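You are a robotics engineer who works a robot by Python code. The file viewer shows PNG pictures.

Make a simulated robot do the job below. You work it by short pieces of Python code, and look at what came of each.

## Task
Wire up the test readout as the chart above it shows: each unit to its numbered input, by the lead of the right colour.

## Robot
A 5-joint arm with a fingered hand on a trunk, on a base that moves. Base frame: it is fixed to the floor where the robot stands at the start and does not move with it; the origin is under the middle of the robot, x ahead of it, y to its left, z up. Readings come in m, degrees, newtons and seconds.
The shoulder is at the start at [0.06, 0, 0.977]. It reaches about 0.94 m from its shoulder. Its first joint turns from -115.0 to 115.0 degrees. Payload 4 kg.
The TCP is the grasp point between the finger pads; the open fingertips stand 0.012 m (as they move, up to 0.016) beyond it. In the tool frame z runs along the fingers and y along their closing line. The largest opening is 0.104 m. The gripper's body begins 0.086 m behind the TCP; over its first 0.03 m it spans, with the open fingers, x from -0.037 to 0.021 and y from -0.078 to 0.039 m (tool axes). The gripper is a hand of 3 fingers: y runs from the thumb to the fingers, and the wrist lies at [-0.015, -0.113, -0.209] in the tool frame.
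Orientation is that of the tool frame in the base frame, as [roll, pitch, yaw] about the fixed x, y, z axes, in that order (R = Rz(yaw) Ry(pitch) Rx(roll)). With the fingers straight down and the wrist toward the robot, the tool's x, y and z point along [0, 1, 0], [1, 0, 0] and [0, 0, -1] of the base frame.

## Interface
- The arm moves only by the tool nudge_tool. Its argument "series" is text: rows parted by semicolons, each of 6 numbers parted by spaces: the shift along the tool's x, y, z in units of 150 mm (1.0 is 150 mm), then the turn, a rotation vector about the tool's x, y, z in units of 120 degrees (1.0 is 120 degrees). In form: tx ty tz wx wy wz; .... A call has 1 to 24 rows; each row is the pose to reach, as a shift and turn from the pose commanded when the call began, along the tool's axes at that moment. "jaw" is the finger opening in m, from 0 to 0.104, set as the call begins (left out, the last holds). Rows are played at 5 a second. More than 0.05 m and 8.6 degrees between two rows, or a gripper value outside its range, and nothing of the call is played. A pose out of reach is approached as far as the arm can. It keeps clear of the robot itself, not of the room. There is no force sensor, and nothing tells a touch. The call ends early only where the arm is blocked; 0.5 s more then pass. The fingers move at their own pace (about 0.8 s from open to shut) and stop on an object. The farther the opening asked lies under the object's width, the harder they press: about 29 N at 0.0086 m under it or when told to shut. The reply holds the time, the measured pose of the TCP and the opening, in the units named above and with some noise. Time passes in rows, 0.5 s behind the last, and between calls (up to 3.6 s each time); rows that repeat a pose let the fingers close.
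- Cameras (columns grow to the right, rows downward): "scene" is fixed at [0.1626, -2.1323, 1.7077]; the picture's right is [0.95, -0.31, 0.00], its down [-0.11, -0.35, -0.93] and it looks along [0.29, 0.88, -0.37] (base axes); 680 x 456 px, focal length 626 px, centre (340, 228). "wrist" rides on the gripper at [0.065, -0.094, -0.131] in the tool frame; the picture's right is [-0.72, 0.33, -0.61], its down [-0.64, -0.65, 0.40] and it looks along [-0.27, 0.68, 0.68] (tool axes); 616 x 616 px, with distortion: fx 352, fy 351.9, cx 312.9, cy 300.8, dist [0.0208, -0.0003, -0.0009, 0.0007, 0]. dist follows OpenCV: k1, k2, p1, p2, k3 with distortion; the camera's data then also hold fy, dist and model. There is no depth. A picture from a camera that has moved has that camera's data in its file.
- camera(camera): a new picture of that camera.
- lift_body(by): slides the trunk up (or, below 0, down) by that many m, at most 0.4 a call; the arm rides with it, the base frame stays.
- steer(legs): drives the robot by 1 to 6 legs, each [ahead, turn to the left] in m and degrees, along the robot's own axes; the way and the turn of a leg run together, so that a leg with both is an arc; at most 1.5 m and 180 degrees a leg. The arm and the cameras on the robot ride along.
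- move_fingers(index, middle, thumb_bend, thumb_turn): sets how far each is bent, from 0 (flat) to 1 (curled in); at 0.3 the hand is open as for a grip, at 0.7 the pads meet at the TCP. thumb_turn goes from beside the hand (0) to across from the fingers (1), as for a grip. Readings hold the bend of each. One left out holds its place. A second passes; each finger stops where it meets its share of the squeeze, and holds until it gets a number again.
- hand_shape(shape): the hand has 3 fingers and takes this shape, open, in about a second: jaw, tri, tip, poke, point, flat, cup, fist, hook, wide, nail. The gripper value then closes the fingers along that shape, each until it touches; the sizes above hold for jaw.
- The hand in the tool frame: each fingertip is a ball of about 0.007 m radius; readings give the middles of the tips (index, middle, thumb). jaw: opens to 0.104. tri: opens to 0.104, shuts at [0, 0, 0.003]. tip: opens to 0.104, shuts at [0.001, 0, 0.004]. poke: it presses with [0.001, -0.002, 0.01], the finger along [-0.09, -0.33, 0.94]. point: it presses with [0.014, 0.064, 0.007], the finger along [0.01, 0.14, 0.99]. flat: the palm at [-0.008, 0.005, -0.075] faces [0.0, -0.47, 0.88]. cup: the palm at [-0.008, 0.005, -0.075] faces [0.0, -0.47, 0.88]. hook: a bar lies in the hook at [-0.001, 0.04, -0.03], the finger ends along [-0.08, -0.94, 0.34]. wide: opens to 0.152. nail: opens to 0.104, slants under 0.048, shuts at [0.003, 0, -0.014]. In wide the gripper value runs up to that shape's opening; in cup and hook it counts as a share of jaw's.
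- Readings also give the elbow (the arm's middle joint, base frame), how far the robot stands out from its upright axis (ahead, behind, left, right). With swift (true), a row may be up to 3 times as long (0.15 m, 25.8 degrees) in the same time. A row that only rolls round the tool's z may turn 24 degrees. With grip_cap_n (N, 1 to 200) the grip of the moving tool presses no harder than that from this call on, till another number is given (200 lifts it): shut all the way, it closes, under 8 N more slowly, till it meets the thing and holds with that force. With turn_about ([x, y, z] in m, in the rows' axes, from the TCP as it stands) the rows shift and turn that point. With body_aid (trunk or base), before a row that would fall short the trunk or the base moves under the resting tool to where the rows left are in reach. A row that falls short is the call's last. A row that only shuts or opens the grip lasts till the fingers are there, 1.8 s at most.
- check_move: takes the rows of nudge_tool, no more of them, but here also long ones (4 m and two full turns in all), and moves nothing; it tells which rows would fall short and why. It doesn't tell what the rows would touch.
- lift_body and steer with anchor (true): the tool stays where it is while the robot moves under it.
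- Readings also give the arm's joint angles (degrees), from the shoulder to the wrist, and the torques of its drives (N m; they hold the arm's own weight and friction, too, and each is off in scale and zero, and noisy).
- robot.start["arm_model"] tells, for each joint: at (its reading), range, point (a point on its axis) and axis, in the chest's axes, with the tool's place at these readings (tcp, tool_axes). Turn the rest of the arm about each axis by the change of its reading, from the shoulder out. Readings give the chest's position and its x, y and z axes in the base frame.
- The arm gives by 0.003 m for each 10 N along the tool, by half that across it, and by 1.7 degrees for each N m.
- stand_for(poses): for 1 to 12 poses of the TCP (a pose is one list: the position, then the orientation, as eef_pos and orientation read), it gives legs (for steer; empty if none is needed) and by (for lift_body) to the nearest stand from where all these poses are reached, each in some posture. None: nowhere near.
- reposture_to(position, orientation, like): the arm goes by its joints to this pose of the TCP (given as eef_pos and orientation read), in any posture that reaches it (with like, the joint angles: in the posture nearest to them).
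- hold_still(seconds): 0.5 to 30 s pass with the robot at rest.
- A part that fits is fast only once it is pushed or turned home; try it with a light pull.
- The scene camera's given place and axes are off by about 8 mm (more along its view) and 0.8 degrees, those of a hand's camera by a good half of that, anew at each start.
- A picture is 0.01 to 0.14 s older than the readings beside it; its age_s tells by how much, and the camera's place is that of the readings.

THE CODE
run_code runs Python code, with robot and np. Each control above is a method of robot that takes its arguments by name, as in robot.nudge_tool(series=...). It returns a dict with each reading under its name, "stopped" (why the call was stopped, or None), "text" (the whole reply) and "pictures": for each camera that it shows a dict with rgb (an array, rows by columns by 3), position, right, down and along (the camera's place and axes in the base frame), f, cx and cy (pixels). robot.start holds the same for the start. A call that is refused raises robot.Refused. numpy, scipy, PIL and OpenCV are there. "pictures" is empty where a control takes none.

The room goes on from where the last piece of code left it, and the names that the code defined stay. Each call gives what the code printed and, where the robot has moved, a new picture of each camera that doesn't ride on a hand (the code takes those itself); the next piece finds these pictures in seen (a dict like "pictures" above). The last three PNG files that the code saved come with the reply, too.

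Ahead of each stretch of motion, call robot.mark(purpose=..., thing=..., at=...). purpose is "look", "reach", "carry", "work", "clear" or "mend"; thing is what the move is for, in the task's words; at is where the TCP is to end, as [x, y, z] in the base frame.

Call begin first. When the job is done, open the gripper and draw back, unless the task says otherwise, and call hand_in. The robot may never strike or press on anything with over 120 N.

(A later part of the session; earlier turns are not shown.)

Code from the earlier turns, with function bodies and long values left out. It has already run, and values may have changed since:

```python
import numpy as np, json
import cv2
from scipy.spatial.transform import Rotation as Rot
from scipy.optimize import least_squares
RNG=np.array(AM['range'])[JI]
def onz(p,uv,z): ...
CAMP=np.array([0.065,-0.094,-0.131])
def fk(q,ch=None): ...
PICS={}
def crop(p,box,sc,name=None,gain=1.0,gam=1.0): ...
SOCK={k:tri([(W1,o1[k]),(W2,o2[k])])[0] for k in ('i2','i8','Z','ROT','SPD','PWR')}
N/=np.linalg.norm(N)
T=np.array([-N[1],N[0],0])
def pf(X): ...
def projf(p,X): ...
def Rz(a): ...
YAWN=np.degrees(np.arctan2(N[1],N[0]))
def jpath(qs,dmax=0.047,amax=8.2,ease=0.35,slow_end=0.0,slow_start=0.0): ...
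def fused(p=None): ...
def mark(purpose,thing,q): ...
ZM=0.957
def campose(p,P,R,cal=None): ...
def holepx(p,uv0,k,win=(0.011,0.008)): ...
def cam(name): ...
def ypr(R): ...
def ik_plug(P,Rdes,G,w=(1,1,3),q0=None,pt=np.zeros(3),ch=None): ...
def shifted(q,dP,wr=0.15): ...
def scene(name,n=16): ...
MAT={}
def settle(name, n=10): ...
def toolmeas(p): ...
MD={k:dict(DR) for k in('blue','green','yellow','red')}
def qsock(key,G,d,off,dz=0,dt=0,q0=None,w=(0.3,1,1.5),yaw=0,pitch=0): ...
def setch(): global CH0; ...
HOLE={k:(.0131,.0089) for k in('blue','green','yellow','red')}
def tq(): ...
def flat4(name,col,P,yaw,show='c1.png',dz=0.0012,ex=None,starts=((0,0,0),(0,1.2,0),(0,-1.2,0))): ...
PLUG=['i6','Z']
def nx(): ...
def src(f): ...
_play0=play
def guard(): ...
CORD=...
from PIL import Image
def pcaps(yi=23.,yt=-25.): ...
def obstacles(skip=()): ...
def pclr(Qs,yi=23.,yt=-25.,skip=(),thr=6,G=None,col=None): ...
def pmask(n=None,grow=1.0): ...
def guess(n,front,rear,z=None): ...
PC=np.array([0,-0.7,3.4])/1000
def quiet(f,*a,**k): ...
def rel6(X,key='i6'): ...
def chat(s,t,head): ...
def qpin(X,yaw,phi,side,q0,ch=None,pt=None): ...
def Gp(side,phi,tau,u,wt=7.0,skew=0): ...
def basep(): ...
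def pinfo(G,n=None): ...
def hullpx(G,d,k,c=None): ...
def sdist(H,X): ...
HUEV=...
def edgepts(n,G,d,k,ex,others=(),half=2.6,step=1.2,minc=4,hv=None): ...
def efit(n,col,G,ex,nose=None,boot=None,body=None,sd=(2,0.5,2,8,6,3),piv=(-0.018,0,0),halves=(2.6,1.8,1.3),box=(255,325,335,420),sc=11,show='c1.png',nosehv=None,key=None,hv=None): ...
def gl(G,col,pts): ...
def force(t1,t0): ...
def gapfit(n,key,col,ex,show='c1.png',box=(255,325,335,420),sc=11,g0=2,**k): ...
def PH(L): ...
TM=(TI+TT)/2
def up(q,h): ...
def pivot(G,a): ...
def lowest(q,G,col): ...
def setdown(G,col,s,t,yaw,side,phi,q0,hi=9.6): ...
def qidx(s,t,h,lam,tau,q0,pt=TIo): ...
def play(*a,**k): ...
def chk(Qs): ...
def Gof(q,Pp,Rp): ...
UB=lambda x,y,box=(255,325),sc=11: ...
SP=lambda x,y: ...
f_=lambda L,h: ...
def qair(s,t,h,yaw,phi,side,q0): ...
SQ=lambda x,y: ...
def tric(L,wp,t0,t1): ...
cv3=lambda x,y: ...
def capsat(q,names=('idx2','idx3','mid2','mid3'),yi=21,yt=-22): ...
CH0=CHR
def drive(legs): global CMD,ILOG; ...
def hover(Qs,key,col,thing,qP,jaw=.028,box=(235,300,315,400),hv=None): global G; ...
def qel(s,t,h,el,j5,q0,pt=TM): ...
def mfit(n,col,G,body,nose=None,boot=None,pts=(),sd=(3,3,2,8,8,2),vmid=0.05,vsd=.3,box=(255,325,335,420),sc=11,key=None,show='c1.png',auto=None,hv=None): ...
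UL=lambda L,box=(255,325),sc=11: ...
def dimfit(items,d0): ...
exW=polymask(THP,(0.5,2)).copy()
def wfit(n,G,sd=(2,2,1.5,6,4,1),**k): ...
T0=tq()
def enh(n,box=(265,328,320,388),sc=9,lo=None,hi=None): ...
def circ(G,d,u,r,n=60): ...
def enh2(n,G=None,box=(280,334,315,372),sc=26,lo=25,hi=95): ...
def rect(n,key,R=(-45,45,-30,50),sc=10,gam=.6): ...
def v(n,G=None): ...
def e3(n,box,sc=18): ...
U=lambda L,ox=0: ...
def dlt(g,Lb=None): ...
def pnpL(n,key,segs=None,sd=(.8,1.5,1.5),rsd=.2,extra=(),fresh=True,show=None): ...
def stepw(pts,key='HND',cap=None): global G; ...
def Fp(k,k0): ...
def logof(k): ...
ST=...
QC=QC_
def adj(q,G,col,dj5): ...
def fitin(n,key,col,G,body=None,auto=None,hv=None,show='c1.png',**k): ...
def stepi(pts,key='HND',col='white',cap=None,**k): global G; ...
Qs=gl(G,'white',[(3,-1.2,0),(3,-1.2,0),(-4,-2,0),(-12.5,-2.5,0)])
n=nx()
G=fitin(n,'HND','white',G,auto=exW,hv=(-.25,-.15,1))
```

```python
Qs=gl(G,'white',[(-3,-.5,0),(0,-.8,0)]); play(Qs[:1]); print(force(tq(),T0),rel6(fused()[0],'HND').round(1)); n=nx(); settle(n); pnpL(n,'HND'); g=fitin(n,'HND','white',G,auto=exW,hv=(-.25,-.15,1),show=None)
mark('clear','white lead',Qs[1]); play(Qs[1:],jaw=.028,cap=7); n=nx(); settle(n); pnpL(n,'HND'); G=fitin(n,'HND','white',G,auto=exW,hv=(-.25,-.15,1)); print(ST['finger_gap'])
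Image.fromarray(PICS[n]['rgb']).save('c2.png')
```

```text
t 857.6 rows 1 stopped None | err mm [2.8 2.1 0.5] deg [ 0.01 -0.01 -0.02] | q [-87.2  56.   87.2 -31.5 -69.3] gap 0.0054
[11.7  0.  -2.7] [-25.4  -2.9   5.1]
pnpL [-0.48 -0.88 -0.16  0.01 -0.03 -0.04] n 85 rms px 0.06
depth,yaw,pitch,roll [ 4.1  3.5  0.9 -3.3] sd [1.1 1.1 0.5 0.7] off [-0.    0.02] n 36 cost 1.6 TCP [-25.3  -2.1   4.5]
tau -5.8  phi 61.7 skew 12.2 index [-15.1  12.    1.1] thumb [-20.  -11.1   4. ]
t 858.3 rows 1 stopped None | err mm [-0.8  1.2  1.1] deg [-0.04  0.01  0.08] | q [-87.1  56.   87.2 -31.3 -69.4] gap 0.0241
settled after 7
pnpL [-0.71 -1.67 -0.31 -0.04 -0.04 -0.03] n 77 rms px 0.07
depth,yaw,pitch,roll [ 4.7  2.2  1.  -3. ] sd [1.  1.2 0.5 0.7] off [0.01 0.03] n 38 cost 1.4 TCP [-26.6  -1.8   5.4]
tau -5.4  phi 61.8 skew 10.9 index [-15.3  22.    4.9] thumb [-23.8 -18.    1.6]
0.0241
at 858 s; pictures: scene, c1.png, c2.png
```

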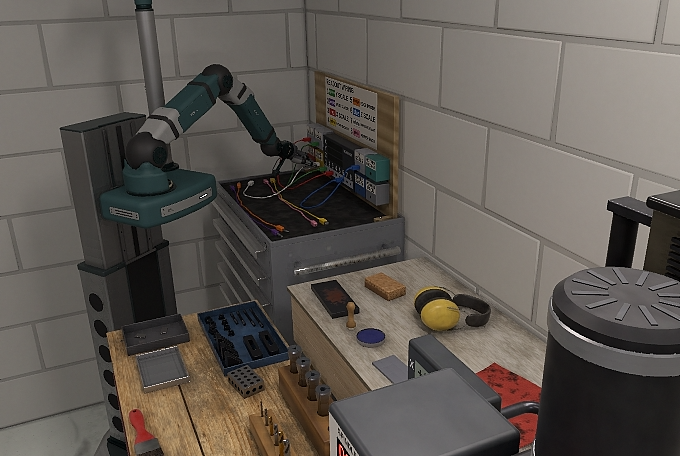

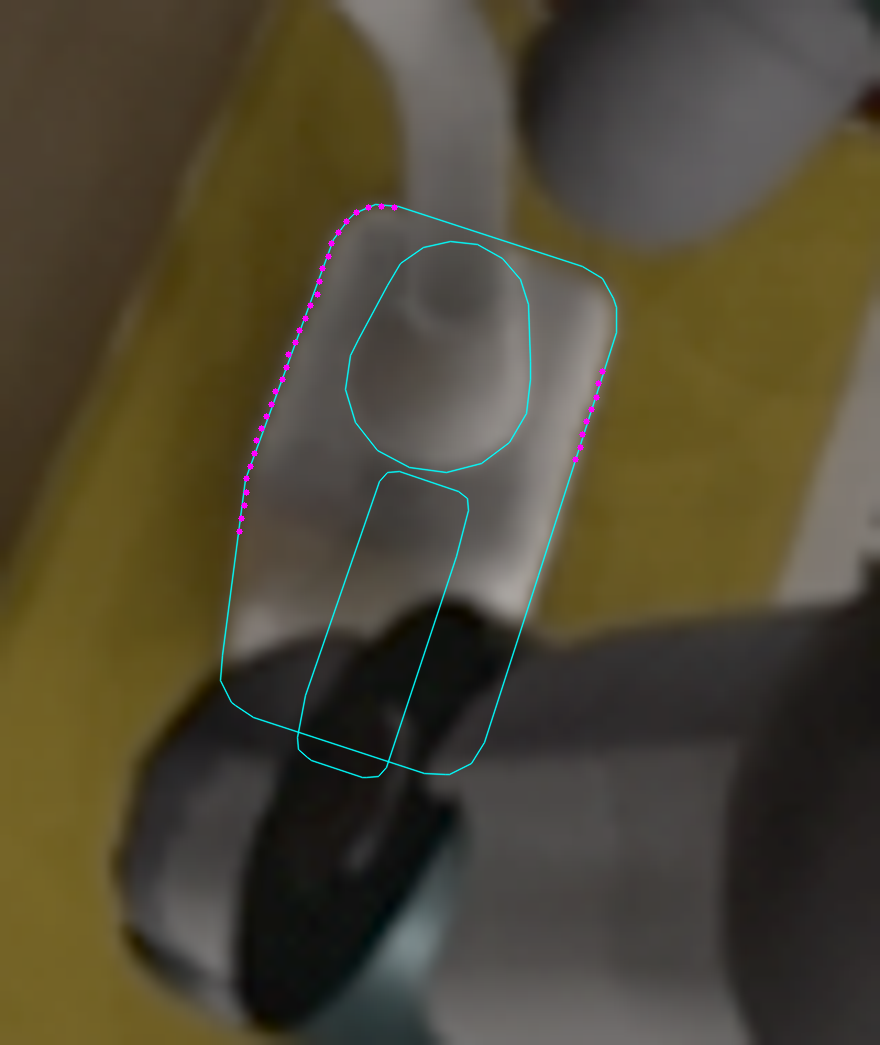

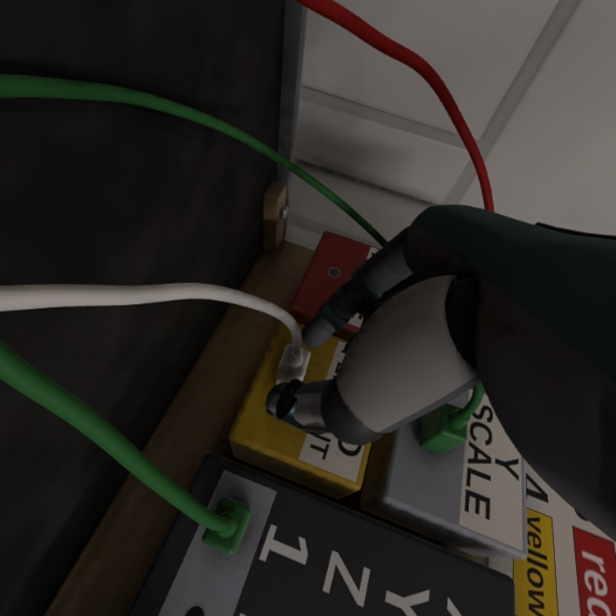

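```python
Qs=gl(G,'white',[(-6,0,7),(-18,2,16),(-40,12,22)]); print(chk(Qs)); mark('clear','white lead',Qs[-1]); play(Qs); n=nx(); settle(n); pnpL(n,'HND'); 
c=campose(PICS[n],*toolmeas(PICS[n])); u=projf(c,SOCK['HND']-N*.014)[0]; bx=(int(u[0])-40,int(u[1])-47,int(u[0])+40,int(u[1])+48); print(bx)
Gn=gapfit(n,'HND','white',np.zeros((616,616),bool) if not callable(exW) else (lambda U:np.zeros(len(U),bool)),box=bx,g0=1.5,hv=(-.25,-.15,1))
Image.fromarray(PICS[n]['rgb']).save('c2.png')
```

```text
every row is in reach
fingertips at the last pose, as now bent (base frame): [[0.734, 0.126, 1.056], [0.692, 0.1, 1.088], [0.731, 0.082, 1.054]]
t 859.4 rows 3 stopped None | err mm [ 0.6 -0.9  0.9] deg [-0.23 -0.13  0.1 ] | q [-87.9  48.7  98.3 -35.1 -69.3] gap 0.0286
settled after 7
pnpL [-0.92 -0.56 -0.31 -0.02  0.    0.04] n 107 rms px 0.17
(221, 317, 301, 412)
efit [ 1.5  0.   0.2 -3.  -0.  -1.6  0. ] sd [1.1 0.3 0.2 0.9 0.5 1.1 0.1] n 79 0 rms px 0.20
tau -5.2  phi 60.5 skew 6.3 index [-58.8   5.3  26.4] thumb [-64.4 -37.6  22.3]
gap -0.0 [-0.1  0.2] [-1.6 -0.  -3. ]
at 860 s; pictures: scene, c1.png, c2.png
```

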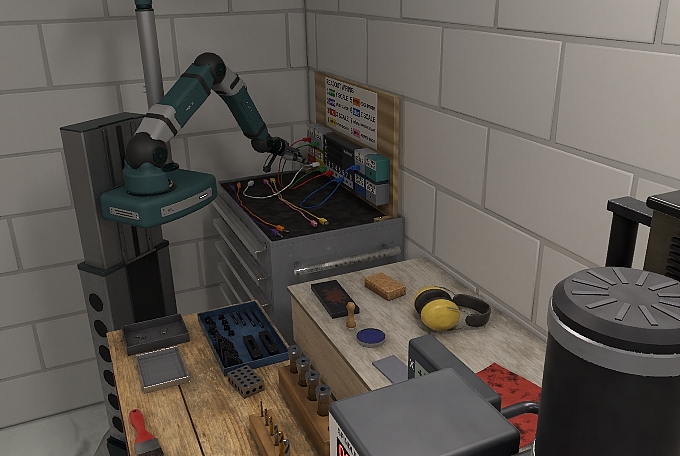

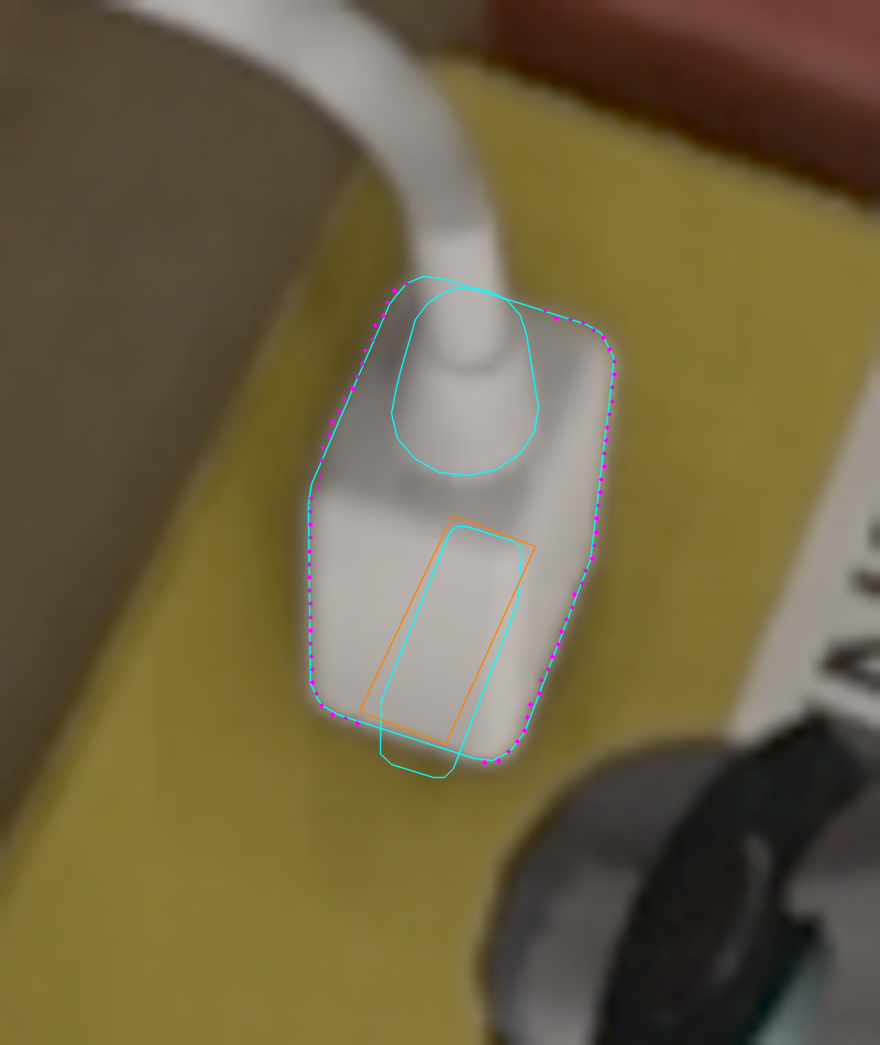

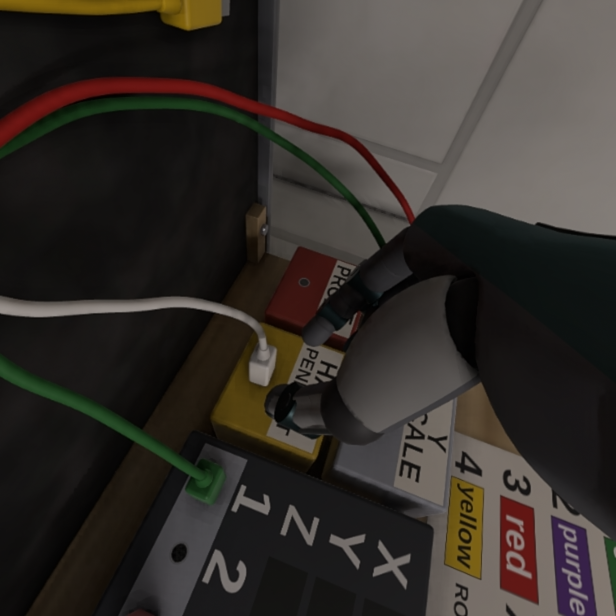

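```python
PLUG.append('HND')
c=scene('s_'+nx()); crop(c,(210,110,410,250),9,gam=.7).save('c1.png')
print({k:(pf(v[0]).round(3),round(v[1]-YAWN,1)) for k,v in MAT.items()}); print(basep()); print({k:MD[k] for k in ('purple','orange','pink','yellow')}); print(HOLE)
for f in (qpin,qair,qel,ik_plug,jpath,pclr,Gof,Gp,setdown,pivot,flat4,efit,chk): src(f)
```

```text
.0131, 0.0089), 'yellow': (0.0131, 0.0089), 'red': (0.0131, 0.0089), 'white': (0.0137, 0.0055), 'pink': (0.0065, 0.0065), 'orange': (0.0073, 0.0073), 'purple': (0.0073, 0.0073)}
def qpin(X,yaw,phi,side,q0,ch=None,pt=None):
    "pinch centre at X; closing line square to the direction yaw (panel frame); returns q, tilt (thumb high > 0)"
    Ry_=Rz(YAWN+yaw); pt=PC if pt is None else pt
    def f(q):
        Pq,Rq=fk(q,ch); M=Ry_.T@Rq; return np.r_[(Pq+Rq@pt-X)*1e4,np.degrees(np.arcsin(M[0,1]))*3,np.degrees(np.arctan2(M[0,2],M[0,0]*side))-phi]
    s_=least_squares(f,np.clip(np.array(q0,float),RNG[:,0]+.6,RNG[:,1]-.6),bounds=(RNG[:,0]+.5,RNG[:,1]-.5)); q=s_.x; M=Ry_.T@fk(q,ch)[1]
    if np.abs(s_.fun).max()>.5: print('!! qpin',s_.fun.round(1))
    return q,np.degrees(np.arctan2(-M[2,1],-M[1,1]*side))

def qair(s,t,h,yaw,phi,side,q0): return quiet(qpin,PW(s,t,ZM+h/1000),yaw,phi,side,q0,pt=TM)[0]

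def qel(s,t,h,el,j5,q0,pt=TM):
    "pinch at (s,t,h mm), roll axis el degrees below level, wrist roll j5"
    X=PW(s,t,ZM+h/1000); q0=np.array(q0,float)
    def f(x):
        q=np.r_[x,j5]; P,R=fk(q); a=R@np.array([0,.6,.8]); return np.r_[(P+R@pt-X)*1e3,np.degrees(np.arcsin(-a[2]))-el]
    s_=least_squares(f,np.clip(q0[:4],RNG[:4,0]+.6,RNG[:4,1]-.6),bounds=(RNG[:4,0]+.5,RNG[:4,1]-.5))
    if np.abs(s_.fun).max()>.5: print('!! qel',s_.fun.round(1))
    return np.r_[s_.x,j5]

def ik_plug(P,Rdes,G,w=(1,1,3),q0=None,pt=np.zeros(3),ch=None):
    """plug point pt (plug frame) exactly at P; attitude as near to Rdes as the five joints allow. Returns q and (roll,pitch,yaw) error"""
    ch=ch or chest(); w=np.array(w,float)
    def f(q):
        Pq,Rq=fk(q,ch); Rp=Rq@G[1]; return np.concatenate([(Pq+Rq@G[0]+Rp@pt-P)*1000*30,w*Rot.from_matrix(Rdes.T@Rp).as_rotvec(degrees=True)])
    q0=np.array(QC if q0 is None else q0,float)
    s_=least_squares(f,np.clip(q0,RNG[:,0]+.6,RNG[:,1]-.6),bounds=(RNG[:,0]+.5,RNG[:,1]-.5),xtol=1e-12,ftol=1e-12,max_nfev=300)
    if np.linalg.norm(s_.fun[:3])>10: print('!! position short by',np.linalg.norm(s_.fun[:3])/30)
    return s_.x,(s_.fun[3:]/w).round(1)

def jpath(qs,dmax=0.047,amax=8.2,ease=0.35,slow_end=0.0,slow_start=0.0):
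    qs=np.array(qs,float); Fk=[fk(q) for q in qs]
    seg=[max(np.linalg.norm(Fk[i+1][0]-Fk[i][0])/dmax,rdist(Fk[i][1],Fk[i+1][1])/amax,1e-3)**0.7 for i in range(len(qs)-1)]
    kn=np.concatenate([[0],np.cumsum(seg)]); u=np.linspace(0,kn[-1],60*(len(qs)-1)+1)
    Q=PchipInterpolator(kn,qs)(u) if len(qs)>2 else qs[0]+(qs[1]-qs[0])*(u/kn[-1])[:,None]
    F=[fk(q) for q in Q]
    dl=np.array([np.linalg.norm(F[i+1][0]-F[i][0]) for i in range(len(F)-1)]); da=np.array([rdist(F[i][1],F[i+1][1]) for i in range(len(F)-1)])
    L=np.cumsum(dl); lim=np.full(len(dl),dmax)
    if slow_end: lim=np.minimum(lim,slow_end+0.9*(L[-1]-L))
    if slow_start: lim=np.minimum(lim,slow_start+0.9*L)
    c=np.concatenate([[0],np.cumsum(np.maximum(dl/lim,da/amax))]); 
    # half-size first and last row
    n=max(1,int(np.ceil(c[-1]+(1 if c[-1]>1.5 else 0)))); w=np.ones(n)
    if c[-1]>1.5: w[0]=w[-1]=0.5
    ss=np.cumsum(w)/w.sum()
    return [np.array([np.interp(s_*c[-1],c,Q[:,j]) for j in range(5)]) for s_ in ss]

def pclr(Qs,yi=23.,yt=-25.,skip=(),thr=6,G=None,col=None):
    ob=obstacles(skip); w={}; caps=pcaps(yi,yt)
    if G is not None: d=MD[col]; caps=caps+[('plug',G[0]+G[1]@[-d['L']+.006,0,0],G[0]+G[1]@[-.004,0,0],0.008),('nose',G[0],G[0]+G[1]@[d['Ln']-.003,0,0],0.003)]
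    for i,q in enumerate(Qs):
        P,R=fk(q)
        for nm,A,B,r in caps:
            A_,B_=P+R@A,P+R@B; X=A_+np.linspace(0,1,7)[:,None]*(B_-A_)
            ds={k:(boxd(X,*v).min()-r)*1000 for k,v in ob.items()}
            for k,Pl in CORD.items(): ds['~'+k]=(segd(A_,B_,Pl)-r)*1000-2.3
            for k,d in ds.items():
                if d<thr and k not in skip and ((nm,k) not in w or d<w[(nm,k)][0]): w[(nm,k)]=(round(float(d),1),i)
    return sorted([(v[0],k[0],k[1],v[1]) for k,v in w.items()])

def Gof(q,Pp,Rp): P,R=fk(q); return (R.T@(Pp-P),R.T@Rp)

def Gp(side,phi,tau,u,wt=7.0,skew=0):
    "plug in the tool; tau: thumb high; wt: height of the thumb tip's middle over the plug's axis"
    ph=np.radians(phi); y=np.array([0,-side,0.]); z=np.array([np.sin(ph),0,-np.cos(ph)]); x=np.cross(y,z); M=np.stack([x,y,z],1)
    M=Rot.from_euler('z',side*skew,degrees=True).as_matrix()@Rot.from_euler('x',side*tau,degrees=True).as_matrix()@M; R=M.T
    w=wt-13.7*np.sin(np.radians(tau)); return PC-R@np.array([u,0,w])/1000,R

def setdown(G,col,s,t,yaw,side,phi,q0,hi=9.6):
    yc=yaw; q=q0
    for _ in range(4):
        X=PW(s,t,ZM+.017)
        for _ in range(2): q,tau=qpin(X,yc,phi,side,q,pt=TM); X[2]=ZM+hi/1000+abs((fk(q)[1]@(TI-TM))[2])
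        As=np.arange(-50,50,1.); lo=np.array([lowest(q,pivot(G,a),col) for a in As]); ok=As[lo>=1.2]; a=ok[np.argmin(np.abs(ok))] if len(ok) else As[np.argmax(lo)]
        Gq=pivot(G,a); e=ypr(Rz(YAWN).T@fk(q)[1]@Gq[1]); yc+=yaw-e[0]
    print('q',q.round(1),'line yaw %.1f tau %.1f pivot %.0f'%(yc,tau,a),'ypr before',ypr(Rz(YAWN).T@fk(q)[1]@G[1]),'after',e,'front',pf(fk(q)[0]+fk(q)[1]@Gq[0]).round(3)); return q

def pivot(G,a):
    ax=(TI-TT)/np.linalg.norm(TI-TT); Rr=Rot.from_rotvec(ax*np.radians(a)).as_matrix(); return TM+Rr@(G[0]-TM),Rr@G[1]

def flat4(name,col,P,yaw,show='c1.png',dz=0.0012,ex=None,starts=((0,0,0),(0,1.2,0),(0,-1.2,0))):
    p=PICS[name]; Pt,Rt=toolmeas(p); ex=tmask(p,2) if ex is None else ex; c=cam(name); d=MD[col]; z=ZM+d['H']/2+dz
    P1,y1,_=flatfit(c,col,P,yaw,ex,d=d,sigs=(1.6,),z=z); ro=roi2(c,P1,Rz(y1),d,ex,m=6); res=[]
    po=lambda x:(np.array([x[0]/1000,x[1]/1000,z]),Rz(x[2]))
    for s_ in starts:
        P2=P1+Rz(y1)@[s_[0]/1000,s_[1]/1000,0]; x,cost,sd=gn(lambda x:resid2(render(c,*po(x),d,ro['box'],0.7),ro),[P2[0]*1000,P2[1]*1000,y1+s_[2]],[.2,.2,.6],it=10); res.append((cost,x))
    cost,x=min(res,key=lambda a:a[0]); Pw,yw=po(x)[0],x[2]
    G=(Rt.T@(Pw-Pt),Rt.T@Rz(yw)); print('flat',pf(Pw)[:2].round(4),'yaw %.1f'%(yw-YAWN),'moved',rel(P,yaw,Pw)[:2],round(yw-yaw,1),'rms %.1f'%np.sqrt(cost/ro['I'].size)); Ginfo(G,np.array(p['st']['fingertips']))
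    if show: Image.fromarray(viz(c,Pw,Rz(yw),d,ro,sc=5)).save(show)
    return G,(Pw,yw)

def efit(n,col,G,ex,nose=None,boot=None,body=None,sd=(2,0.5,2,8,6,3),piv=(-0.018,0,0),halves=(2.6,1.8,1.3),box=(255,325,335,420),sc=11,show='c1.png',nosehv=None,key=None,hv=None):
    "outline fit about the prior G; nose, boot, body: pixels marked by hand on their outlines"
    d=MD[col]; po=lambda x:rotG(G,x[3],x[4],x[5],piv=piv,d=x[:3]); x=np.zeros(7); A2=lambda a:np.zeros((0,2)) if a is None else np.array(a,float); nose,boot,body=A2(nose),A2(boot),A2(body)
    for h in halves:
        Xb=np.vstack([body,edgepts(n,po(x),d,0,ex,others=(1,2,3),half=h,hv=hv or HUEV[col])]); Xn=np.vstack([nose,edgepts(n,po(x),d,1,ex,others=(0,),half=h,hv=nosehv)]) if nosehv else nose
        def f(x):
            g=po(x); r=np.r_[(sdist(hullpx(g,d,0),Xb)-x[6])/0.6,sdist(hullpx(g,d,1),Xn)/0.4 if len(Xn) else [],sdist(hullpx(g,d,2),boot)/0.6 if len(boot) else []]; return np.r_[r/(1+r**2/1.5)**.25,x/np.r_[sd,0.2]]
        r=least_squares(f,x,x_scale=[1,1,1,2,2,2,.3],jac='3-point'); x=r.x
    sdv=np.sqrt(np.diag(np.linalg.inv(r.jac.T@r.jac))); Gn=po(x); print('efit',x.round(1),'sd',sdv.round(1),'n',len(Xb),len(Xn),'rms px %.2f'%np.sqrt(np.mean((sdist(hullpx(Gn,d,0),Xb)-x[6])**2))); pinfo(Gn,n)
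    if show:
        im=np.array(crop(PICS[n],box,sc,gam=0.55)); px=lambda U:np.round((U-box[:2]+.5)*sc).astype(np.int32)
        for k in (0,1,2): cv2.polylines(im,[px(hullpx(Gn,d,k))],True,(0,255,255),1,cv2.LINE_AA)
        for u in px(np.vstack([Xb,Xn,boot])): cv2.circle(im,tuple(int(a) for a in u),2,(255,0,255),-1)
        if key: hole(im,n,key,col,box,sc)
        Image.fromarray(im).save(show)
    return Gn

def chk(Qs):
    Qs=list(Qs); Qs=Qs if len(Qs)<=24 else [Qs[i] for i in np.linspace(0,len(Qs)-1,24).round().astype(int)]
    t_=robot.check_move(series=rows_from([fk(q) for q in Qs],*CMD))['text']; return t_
at 860 s; pictures: c1.png
```

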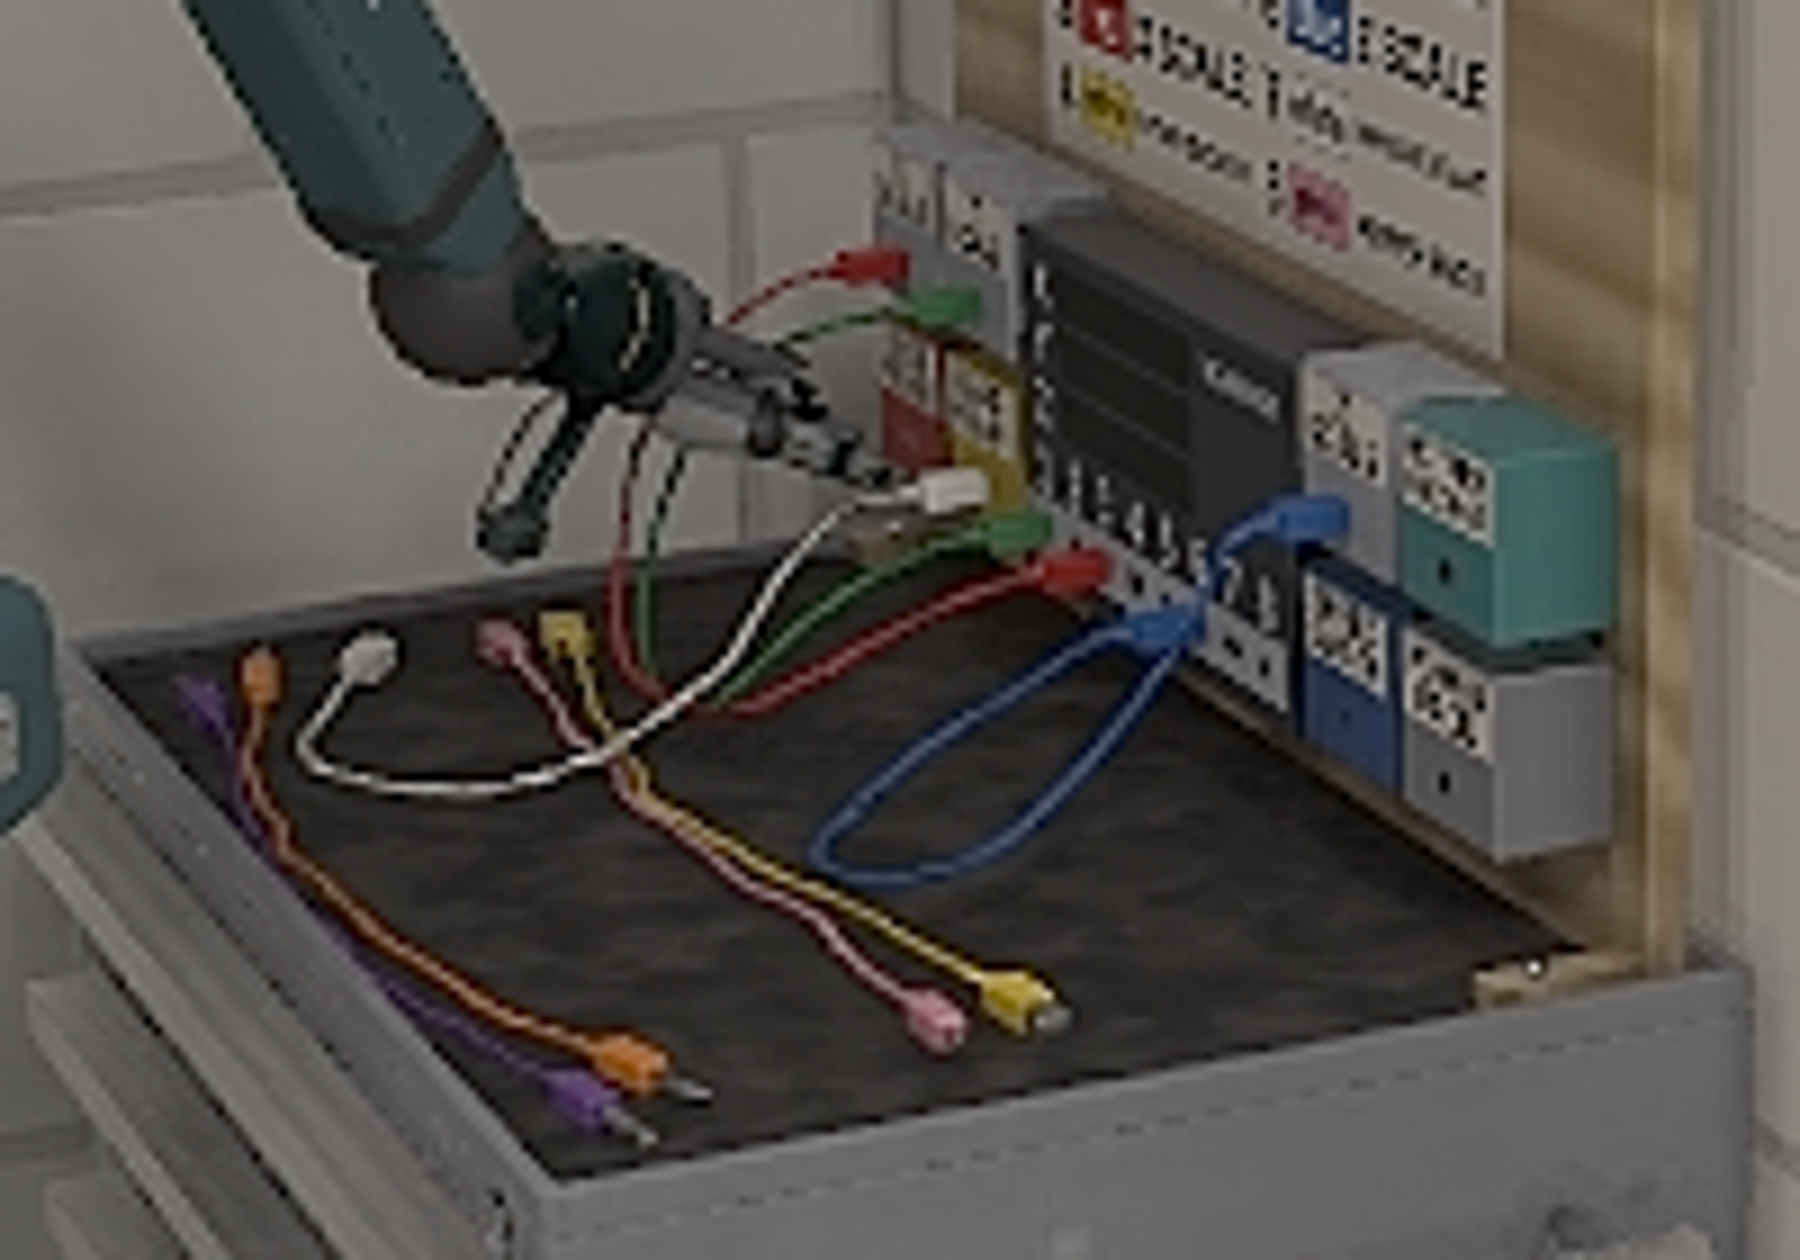

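```python
print({k:(pf(v[0]).round(3)[:2],round(v[1]-YAWN,1)) for k,v in MAT.items()}); print(basep()); print({k:MD[k] for k in ('purple','pink','yellow')}); print(RNG, PC, TM)
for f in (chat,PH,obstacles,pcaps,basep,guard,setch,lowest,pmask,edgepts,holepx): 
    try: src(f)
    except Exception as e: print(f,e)
print(HUEV, CORD.keys())
```

```text
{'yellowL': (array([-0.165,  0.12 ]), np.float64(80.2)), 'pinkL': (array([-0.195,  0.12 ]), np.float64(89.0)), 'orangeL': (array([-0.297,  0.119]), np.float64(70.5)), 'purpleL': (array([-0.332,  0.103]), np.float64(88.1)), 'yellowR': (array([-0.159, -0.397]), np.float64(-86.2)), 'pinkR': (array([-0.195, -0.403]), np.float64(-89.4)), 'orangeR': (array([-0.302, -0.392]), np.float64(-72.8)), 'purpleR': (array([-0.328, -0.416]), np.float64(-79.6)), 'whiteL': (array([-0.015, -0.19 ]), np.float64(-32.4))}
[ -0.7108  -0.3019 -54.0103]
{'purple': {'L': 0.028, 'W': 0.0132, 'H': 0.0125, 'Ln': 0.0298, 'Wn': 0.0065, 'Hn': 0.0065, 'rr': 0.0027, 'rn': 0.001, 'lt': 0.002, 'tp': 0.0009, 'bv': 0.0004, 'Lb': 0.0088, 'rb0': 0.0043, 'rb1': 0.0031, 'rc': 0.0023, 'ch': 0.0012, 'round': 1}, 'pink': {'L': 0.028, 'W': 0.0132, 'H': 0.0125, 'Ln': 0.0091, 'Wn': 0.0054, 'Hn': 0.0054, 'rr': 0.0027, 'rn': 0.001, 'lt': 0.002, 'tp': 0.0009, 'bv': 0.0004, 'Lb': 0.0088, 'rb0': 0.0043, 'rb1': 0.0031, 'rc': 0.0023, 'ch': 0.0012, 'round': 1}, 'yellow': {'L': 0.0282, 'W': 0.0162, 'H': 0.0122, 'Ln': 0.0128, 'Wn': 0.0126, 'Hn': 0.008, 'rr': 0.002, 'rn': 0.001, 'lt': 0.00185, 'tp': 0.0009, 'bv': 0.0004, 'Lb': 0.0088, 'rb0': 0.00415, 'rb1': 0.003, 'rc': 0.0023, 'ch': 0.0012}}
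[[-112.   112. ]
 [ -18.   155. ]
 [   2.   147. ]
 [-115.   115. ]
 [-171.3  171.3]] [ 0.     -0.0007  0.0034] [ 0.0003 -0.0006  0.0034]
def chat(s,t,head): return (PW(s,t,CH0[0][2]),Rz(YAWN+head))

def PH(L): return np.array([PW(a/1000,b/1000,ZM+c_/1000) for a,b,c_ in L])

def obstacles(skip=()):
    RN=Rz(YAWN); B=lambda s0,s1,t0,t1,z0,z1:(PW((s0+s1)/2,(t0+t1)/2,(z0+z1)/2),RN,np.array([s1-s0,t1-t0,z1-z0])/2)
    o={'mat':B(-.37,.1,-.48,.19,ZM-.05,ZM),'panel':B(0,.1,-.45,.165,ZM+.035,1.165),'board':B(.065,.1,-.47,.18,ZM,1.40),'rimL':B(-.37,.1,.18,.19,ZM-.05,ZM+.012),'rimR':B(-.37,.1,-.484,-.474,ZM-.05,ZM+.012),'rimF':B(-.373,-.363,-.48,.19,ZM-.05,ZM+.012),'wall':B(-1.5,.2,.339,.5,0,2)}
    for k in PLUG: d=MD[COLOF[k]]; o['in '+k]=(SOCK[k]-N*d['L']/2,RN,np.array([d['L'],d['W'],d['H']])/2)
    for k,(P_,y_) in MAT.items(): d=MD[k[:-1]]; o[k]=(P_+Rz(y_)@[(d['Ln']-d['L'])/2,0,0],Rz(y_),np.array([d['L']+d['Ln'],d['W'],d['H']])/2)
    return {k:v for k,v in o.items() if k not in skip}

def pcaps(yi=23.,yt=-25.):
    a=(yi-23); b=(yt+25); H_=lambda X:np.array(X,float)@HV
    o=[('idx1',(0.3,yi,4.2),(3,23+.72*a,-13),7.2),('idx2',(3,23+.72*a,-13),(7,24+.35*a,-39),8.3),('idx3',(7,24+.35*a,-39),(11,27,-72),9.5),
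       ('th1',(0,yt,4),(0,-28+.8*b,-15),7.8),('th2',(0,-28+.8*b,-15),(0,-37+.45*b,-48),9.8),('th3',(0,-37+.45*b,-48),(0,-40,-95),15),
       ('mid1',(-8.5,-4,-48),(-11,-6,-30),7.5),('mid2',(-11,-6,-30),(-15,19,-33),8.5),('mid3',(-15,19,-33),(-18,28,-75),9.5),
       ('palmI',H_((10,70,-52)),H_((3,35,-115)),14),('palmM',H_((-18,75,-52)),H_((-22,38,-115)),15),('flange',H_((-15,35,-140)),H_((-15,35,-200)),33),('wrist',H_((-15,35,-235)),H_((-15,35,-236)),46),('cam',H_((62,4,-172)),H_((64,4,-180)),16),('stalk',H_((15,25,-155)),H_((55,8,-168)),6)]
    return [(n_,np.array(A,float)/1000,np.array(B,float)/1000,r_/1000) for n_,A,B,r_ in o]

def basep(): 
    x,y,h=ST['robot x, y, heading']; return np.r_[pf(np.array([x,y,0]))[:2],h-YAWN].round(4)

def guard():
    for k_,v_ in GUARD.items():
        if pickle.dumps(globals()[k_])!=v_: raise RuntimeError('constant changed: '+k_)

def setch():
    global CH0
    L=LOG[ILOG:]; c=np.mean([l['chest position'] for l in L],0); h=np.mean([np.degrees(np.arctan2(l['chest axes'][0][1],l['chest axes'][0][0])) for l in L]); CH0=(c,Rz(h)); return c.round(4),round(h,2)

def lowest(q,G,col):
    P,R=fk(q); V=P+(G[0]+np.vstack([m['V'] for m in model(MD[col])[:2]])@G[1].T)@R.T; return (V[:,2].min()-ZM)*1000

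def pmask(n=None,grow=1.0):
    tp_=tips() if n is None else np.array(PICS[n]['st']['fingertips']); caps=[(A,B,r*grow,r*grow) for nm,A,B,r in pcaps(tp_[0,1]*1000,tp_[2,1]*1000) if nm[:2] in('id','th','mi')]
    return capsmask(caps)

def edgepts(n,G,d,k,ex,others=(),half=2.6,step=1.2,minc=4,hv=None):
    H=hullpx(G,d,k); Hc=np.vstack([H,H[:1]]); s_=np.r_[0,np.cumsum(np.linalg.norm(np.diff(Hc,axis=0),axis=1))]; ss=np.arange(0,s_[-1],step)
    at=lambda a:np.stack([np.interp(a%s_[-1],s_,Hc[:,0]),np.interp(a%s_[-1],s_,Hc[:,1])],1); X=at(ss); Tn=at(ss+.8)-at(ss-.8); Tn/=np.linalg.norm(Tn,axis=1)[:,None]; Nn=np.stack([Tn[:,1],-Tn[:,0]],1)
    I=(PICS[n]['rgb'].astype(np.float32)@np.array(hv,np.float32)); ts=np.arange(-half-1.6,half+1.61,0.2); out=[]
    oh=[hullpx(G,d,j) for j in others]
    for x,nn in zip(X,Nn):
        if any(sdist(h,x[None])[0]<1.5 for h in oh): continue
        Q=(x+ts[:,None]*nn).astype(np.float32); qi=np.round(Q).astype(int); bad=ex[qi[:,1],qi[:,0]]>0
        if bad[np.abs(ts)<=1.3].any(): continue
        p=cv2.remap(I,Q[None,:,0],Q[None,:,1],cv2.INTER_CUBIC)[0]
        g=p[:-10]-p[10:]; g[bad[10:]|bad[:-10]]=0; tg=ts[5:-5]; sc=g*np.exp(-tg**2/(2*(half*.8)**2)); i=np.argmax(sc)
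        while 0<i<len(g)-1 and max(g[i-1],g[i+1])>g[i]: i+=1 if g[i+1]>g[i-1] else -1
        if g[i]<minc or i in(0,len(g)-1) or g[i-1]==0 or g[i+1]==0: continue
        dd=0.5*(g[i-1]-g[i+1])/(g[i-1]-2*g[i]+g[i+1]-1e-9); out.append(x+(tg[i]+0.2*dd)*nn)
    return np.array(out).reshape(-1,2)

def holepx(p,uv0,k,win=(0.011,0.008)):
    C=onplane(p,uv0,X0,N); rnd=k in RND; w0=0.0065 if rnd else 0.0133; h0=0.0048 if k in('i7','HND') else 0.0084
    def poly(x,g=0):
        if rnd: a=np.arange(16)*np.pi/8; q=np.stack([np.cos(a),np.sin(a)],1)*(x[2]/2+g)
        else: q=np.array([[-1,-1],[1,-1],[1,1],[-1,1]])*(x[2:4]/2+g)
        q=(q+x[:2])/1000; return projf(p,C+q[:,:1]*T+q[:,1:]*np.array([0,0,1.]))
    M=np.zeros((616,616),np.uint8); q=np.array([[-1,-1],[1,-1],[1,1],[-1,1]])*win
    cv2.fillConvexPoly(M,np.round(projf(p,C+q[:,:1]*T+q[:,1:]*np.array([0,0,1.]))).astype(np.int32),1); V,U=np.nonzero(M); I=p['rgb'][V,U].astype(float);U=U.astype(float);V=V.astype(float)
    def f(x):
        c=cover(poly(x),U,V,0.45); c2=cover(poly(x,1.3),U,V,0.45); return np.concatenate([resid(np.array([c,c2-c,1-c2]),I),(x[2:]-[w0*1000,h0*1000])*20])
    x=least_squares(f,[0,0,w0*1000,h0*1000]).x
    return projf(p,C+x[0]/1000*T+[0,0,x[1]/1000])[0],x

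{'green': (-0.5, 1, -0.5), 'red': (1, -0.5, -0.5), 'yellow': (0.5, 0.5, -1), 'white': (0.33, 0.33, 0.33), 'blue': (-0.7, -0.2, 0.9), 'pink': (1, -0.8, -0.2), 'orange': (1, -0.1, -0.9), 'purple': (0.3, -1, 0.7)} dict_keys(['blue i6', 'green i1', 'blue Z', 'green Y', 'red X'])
at 860 s; pictures: none, as the robot has not moved
```

```python
BASES={'FR':(-.711,-.302,-54),'FL':(-.712,.03,55),'BK':(-.906,-.025,-54)}
def shp(b): s,t,h=b; return chat(s+(pf(CH0[0])[0]-basep()[0])*0,t,h)
print(pf(CH0[0]),basep())
def opts(key,col,side,phi,b,skip=()):
    global CH0
    old=CH0; d=MD[col]; g=Gp(side,phi,3,-20,3.0); out=[]
    off=Rz(b[2]-basep()[2])@(pf(old[0])-np.r_[basep()[:2],pf(old[0])[2]]); CH0=chat(b[0]+off[0],b[1]+off[1],b[2])
    try:
        sol=[]
        for j5 in (-150,-90,-30,30,90,150):
            for j4 in (-30,10):
                q0=[np.degrees(np.arctan2(pf(SOCK[key])[1]-b[1],-b[0]))-b[2],55,88,j4,j5]
                q,e=quiet(qsock,key,g,d,-d['Ln'],q0=q0,w=(1e-4,1,1))
                if abs(e[1])+abs(e[2])<1.5 and np.linalg.norm(fk(q)[0]+fk(q)[1]@g[0]-SOCK[key])<.001 and all(np.abs(q-a).max()>3 for a in sol):
                    sol.append(q); P,R=fk(q); el=np.degrees(np.arcsin(-(R@[0,.6,.8])[2])); cl=pclr([q],15,-15,skip=skip+tuple(MAT),thr=3); cl=[c for c in cl if c[2][0]!='~']
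                    print('   side',side,'phi',phi,q.round(0),'roll %.0f el %.0f'%(e[0],el),[(c[0],c[1],c[2]) for c in cl[:3]])
    finally: CH0=old
for key,col in (('EDG','orange'),('i2','purple'),('i5','orange'),('i8','pink'),('SPD','purple'),('PWR','pink')):
    for bn in ('FR','FL'):
        print(key,bn)
        for side in (-1,1): opts(key,col,side,55,BASES[bn])
```

```text
[-0.7089 -0.2999  1.2511] [ -0.7108  -0.3019 -54.0103]
EDG FR
   side -1 phi 55 [-92.  62.  66.  -4. -76.] roll -7 el 34 []
EDG FL
   side -1 phi 55 [  48.   43.  101.   -5. -121.] roll -44 el 49 []
   side 1 phi 55 [ 53.  44. 105. -10. 133.] roll 51 el 49 []
i2 FR
   side -1 phi 55 [-81.  50.  89.  -5. -94.] roll -24 el 43 [(-2.2, 'idx1', 'in i1'), (-0.8, 'idx2', 'in i1')]
   side 1 phi 55 [-77.  50.  96. -11. 162.] roll 72 el 44 [(1.1, 'idx2', 'in i3'), (2.2, 'idx1', 'in i3')]
i2 FL
   side -1 phi 55 [  64.   45.  100.   -6. -143.] roll -58 el 48 [(2.3, 'idx2', 'in i1'), (2.9, 'idx1', 'in i1')]
   side 1 phi 55 [ 70.  45. 101.  -9. 110.] roll 36 el 47 [(-5.0, 'idx1', 'in i3'), (-4.8, 'idx2', 'in i3')]
i5 FR
   side -1 phi 55 [ -74.   46.   96.   -6. -104.] roll -32 el 46 []
   side 1 phi 55 [-70.  46. 102. -11. 152.] roll 64 el 47 [(-1.8, 'idx2', 'in i6'), (-0.7, 'idx1', 'in i6')]
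i5 FL
   side -1 phi 55 [  72.   48.   95.   -7. -154.] roll -65 el 47 []
   side 1 phi 55 [ 78.  48.  95.  -9. 100.] roll 28 el 45 [(-5.0, 'idx1', 'in i6'), (-4.8, 'idx2', 'in i6')]
i8 FR
   side -1 phi 55 [ -66.   43.  101.   -6. -115.] roll -39 el 48 []
   side 1 phi 55 [-61.  44. 106. -11. 140.] roll 56 el 49 []
i8 FL
   side -1 phi 55 [  80.   53.   88.   -7. -164.] roll -73 el 44 []
   side 1 phi 55 [85. 53. 87. -9. 90.] roll 20 el 41 []
SPD FR
   side -1 phi 55 [ -60.   43.  102.   -6. -123.] roll -44 el 49 []
   side 1 phi 55 [-55.  43. 106. -10. 132.] roll 50 el 49 []
SPD FL
   side -1 phi 55 [  85.   57.   81.   -7. -171.] roll -79 el 41 []
   side 1 phi 55 [89. 58. 79. -9. 83.] roll 14 el 38 []
PWR FR
   side -1 phi 55 [ -53.   43.  103.   -7. -133.] roll -51 el 49 []
   side 1 phi 55 [-47.  43. 106. -10. 121.] roll 44 el 49 []
PWR FL
at 860 s; pictures: none, as the robot has not moved
```

```python
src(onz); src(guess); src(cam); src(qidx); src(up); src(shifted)
US=lambda x,y:np.array([x/9-.5+210,y/9-.5+110])
for nm,(x,y),z in (('body',(367,658),.008),('boot',(338,683),.008),('c1',(305,740),.003),('c2',(330,775),.003),('c3',(450,793),.003),('c4',(600,758),.012),('pinkL',(500,638),.007),('yellowL',(563,632),.007),('orangeL',(260,675),.007),('purpleL',(200,697),.007)):
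    print(nm,pf(onz(c,US(x,y),ZM+z)).round(3))
crop(c,(232,170,282,205),30,gam=.7).save('c1.png')
```

```text
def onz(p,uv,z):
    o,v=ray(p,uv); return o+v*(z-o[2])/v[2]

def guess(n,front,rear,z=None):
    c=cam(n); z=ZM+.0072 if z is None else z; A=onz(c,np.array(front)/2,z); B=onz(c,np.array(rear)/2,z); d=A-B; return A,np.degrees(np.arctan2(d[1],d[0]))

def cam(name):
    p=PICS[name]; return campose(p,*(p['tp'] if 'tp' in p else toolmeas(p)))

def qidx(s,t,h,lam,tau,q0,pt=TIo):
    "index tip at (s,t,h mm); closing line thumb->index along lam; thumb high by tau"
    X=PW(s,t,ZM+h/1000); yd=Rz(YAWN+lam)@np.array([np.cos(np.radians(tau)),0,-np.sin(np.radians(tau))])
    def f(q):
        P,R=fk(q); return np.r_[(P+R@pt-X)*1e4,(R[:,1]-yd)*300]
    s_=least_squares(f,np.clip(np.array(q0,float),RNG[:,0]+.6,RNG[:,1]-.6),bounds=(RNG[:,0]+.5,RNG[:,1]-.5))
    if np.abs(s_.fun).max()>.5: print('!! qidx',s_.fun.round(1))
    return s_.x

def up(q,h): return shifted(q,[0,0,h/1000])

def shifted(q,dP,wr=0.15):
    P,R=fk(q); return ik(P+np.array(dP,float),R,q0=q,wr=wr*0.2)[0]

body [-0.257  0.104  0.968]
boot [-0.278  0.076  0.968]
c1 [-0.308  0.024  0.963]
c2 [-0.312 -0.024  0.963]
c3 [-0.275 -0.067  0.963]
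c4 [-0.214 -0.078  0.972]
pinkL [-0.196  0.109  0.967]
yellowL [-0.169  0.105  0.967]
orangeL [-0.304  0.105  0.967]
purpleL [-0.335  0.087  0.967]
at 860 s; pictures: c1.png
```

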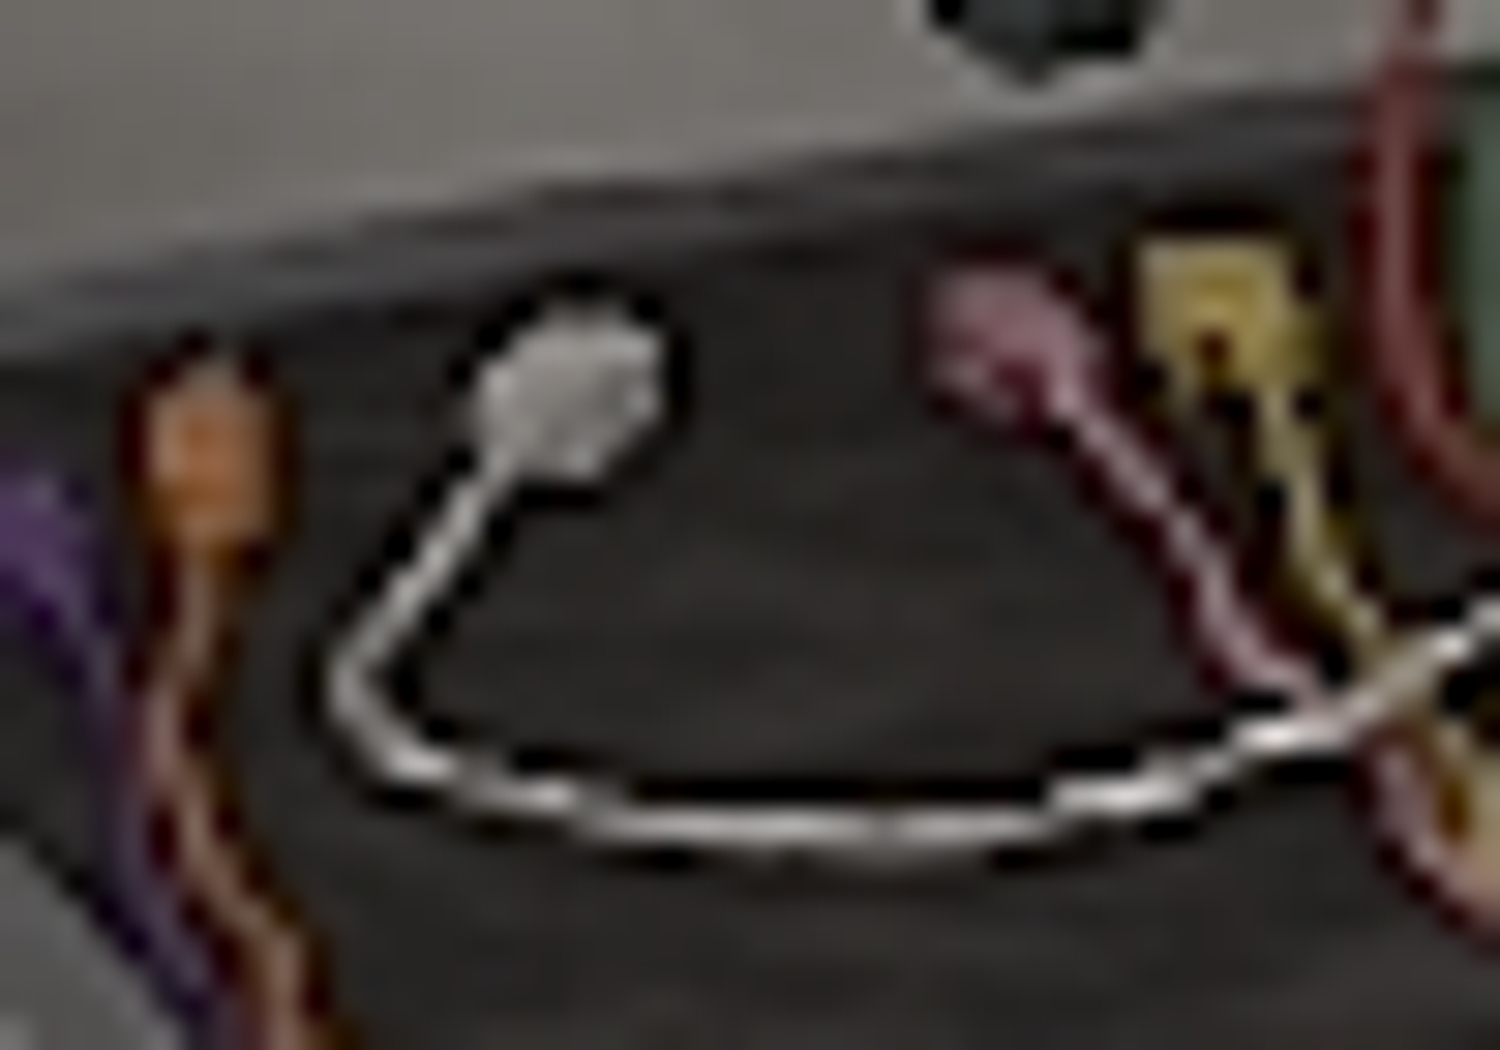

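```python
def tr(Qs,every=2):
    for q in Qs[::every]+[Qs[-1]]:
        P,R=fk(q); print(np.round(q,0),(pf(P)-[0,0,ZM]).round(3),'cam',(pf(P+R@CAMP)-[0,0,ZM]).round(3))
qa=qel(-.17,-.02,135,25,-60,QC); qT=np.array([28,8,122,-8,100.])
qb=np.array([-55,15,120,-20,10.])
Qs=jpath([QC,qa,qb,qT]); print(len(Qs)); tr(Qs); print(pclr(Qs,thr=15)); print(chk(Qs)[:200])
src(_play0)
```

```text
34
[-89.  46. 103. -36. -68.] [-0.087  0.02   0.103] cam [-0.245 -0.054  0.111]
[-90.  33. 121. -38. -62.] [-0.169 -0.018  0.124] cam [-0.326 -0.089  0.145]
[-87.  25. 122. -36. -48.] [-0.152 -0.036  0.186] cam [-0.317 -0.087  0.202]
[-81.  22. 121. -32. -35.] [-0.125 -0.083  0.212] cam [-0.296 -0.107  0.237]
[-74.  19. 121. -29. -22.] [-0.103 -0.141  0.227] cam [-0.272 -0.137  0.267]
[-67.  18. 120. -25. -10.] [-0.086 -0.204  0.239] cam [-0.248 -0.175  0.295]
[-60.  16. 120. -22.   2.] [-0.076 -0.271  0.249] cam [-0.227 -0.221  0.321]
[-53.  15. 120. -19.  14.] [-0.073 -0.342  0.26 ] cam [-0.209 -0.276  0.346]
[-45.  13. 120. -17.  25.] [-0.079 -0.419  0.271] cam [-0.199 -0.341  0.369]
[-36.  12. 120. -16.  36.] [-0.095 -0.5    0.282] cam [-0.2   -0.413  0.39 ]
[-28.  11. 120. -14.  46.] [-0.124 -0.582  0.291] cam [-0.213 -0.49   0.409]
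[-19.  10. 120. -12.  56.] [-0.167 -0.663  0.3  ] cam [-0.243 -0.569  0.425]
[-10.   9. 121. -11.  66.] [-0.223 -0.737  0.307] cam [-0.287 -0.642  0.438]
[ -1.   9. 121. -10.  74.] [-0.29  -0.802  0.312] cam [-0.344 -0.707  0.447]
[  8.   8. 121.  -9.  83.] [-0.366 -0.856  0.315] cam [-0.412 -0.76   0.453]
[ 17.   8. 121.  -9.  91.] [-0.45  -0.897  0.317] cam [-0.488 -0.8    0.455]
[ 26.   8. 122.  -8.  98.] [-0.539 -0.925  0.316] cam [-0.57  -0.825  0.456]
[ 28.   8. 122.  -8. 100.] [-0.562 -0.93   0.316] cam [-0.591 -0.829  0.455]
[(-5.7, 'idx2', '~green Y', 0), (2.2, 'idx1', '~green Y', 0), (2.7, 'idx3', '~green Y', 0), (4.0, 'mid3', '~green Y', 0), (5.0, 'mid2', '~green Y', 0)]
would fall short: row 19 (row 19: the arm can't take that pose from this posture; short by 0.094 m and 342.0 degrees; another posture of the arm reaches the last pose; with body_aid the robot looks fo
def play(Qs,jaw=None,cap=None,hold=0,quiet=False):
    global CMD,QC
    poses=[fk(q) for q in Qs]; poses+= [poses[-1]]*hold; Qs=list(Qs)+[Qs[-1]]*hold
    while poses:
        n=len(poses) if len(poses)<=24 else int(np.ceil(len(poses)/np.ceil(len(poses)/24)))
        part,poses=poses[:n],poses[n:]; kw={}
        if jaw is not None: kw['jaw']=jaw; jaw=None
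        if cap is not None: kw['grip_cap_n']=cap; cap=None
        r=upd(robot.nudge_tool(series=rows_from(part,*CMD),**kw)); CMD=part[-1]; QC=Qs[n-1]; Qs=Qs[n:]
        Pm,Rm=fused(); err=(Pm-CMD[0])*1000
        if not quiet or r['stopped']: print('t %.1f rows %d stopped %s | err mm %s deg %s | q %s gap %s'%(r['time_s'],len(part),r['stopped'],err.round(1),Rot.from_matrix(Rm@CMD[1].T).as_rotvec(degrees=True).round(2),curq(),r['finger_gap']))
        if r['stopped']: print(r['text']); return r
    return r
at 860 s; pictures: scene
```

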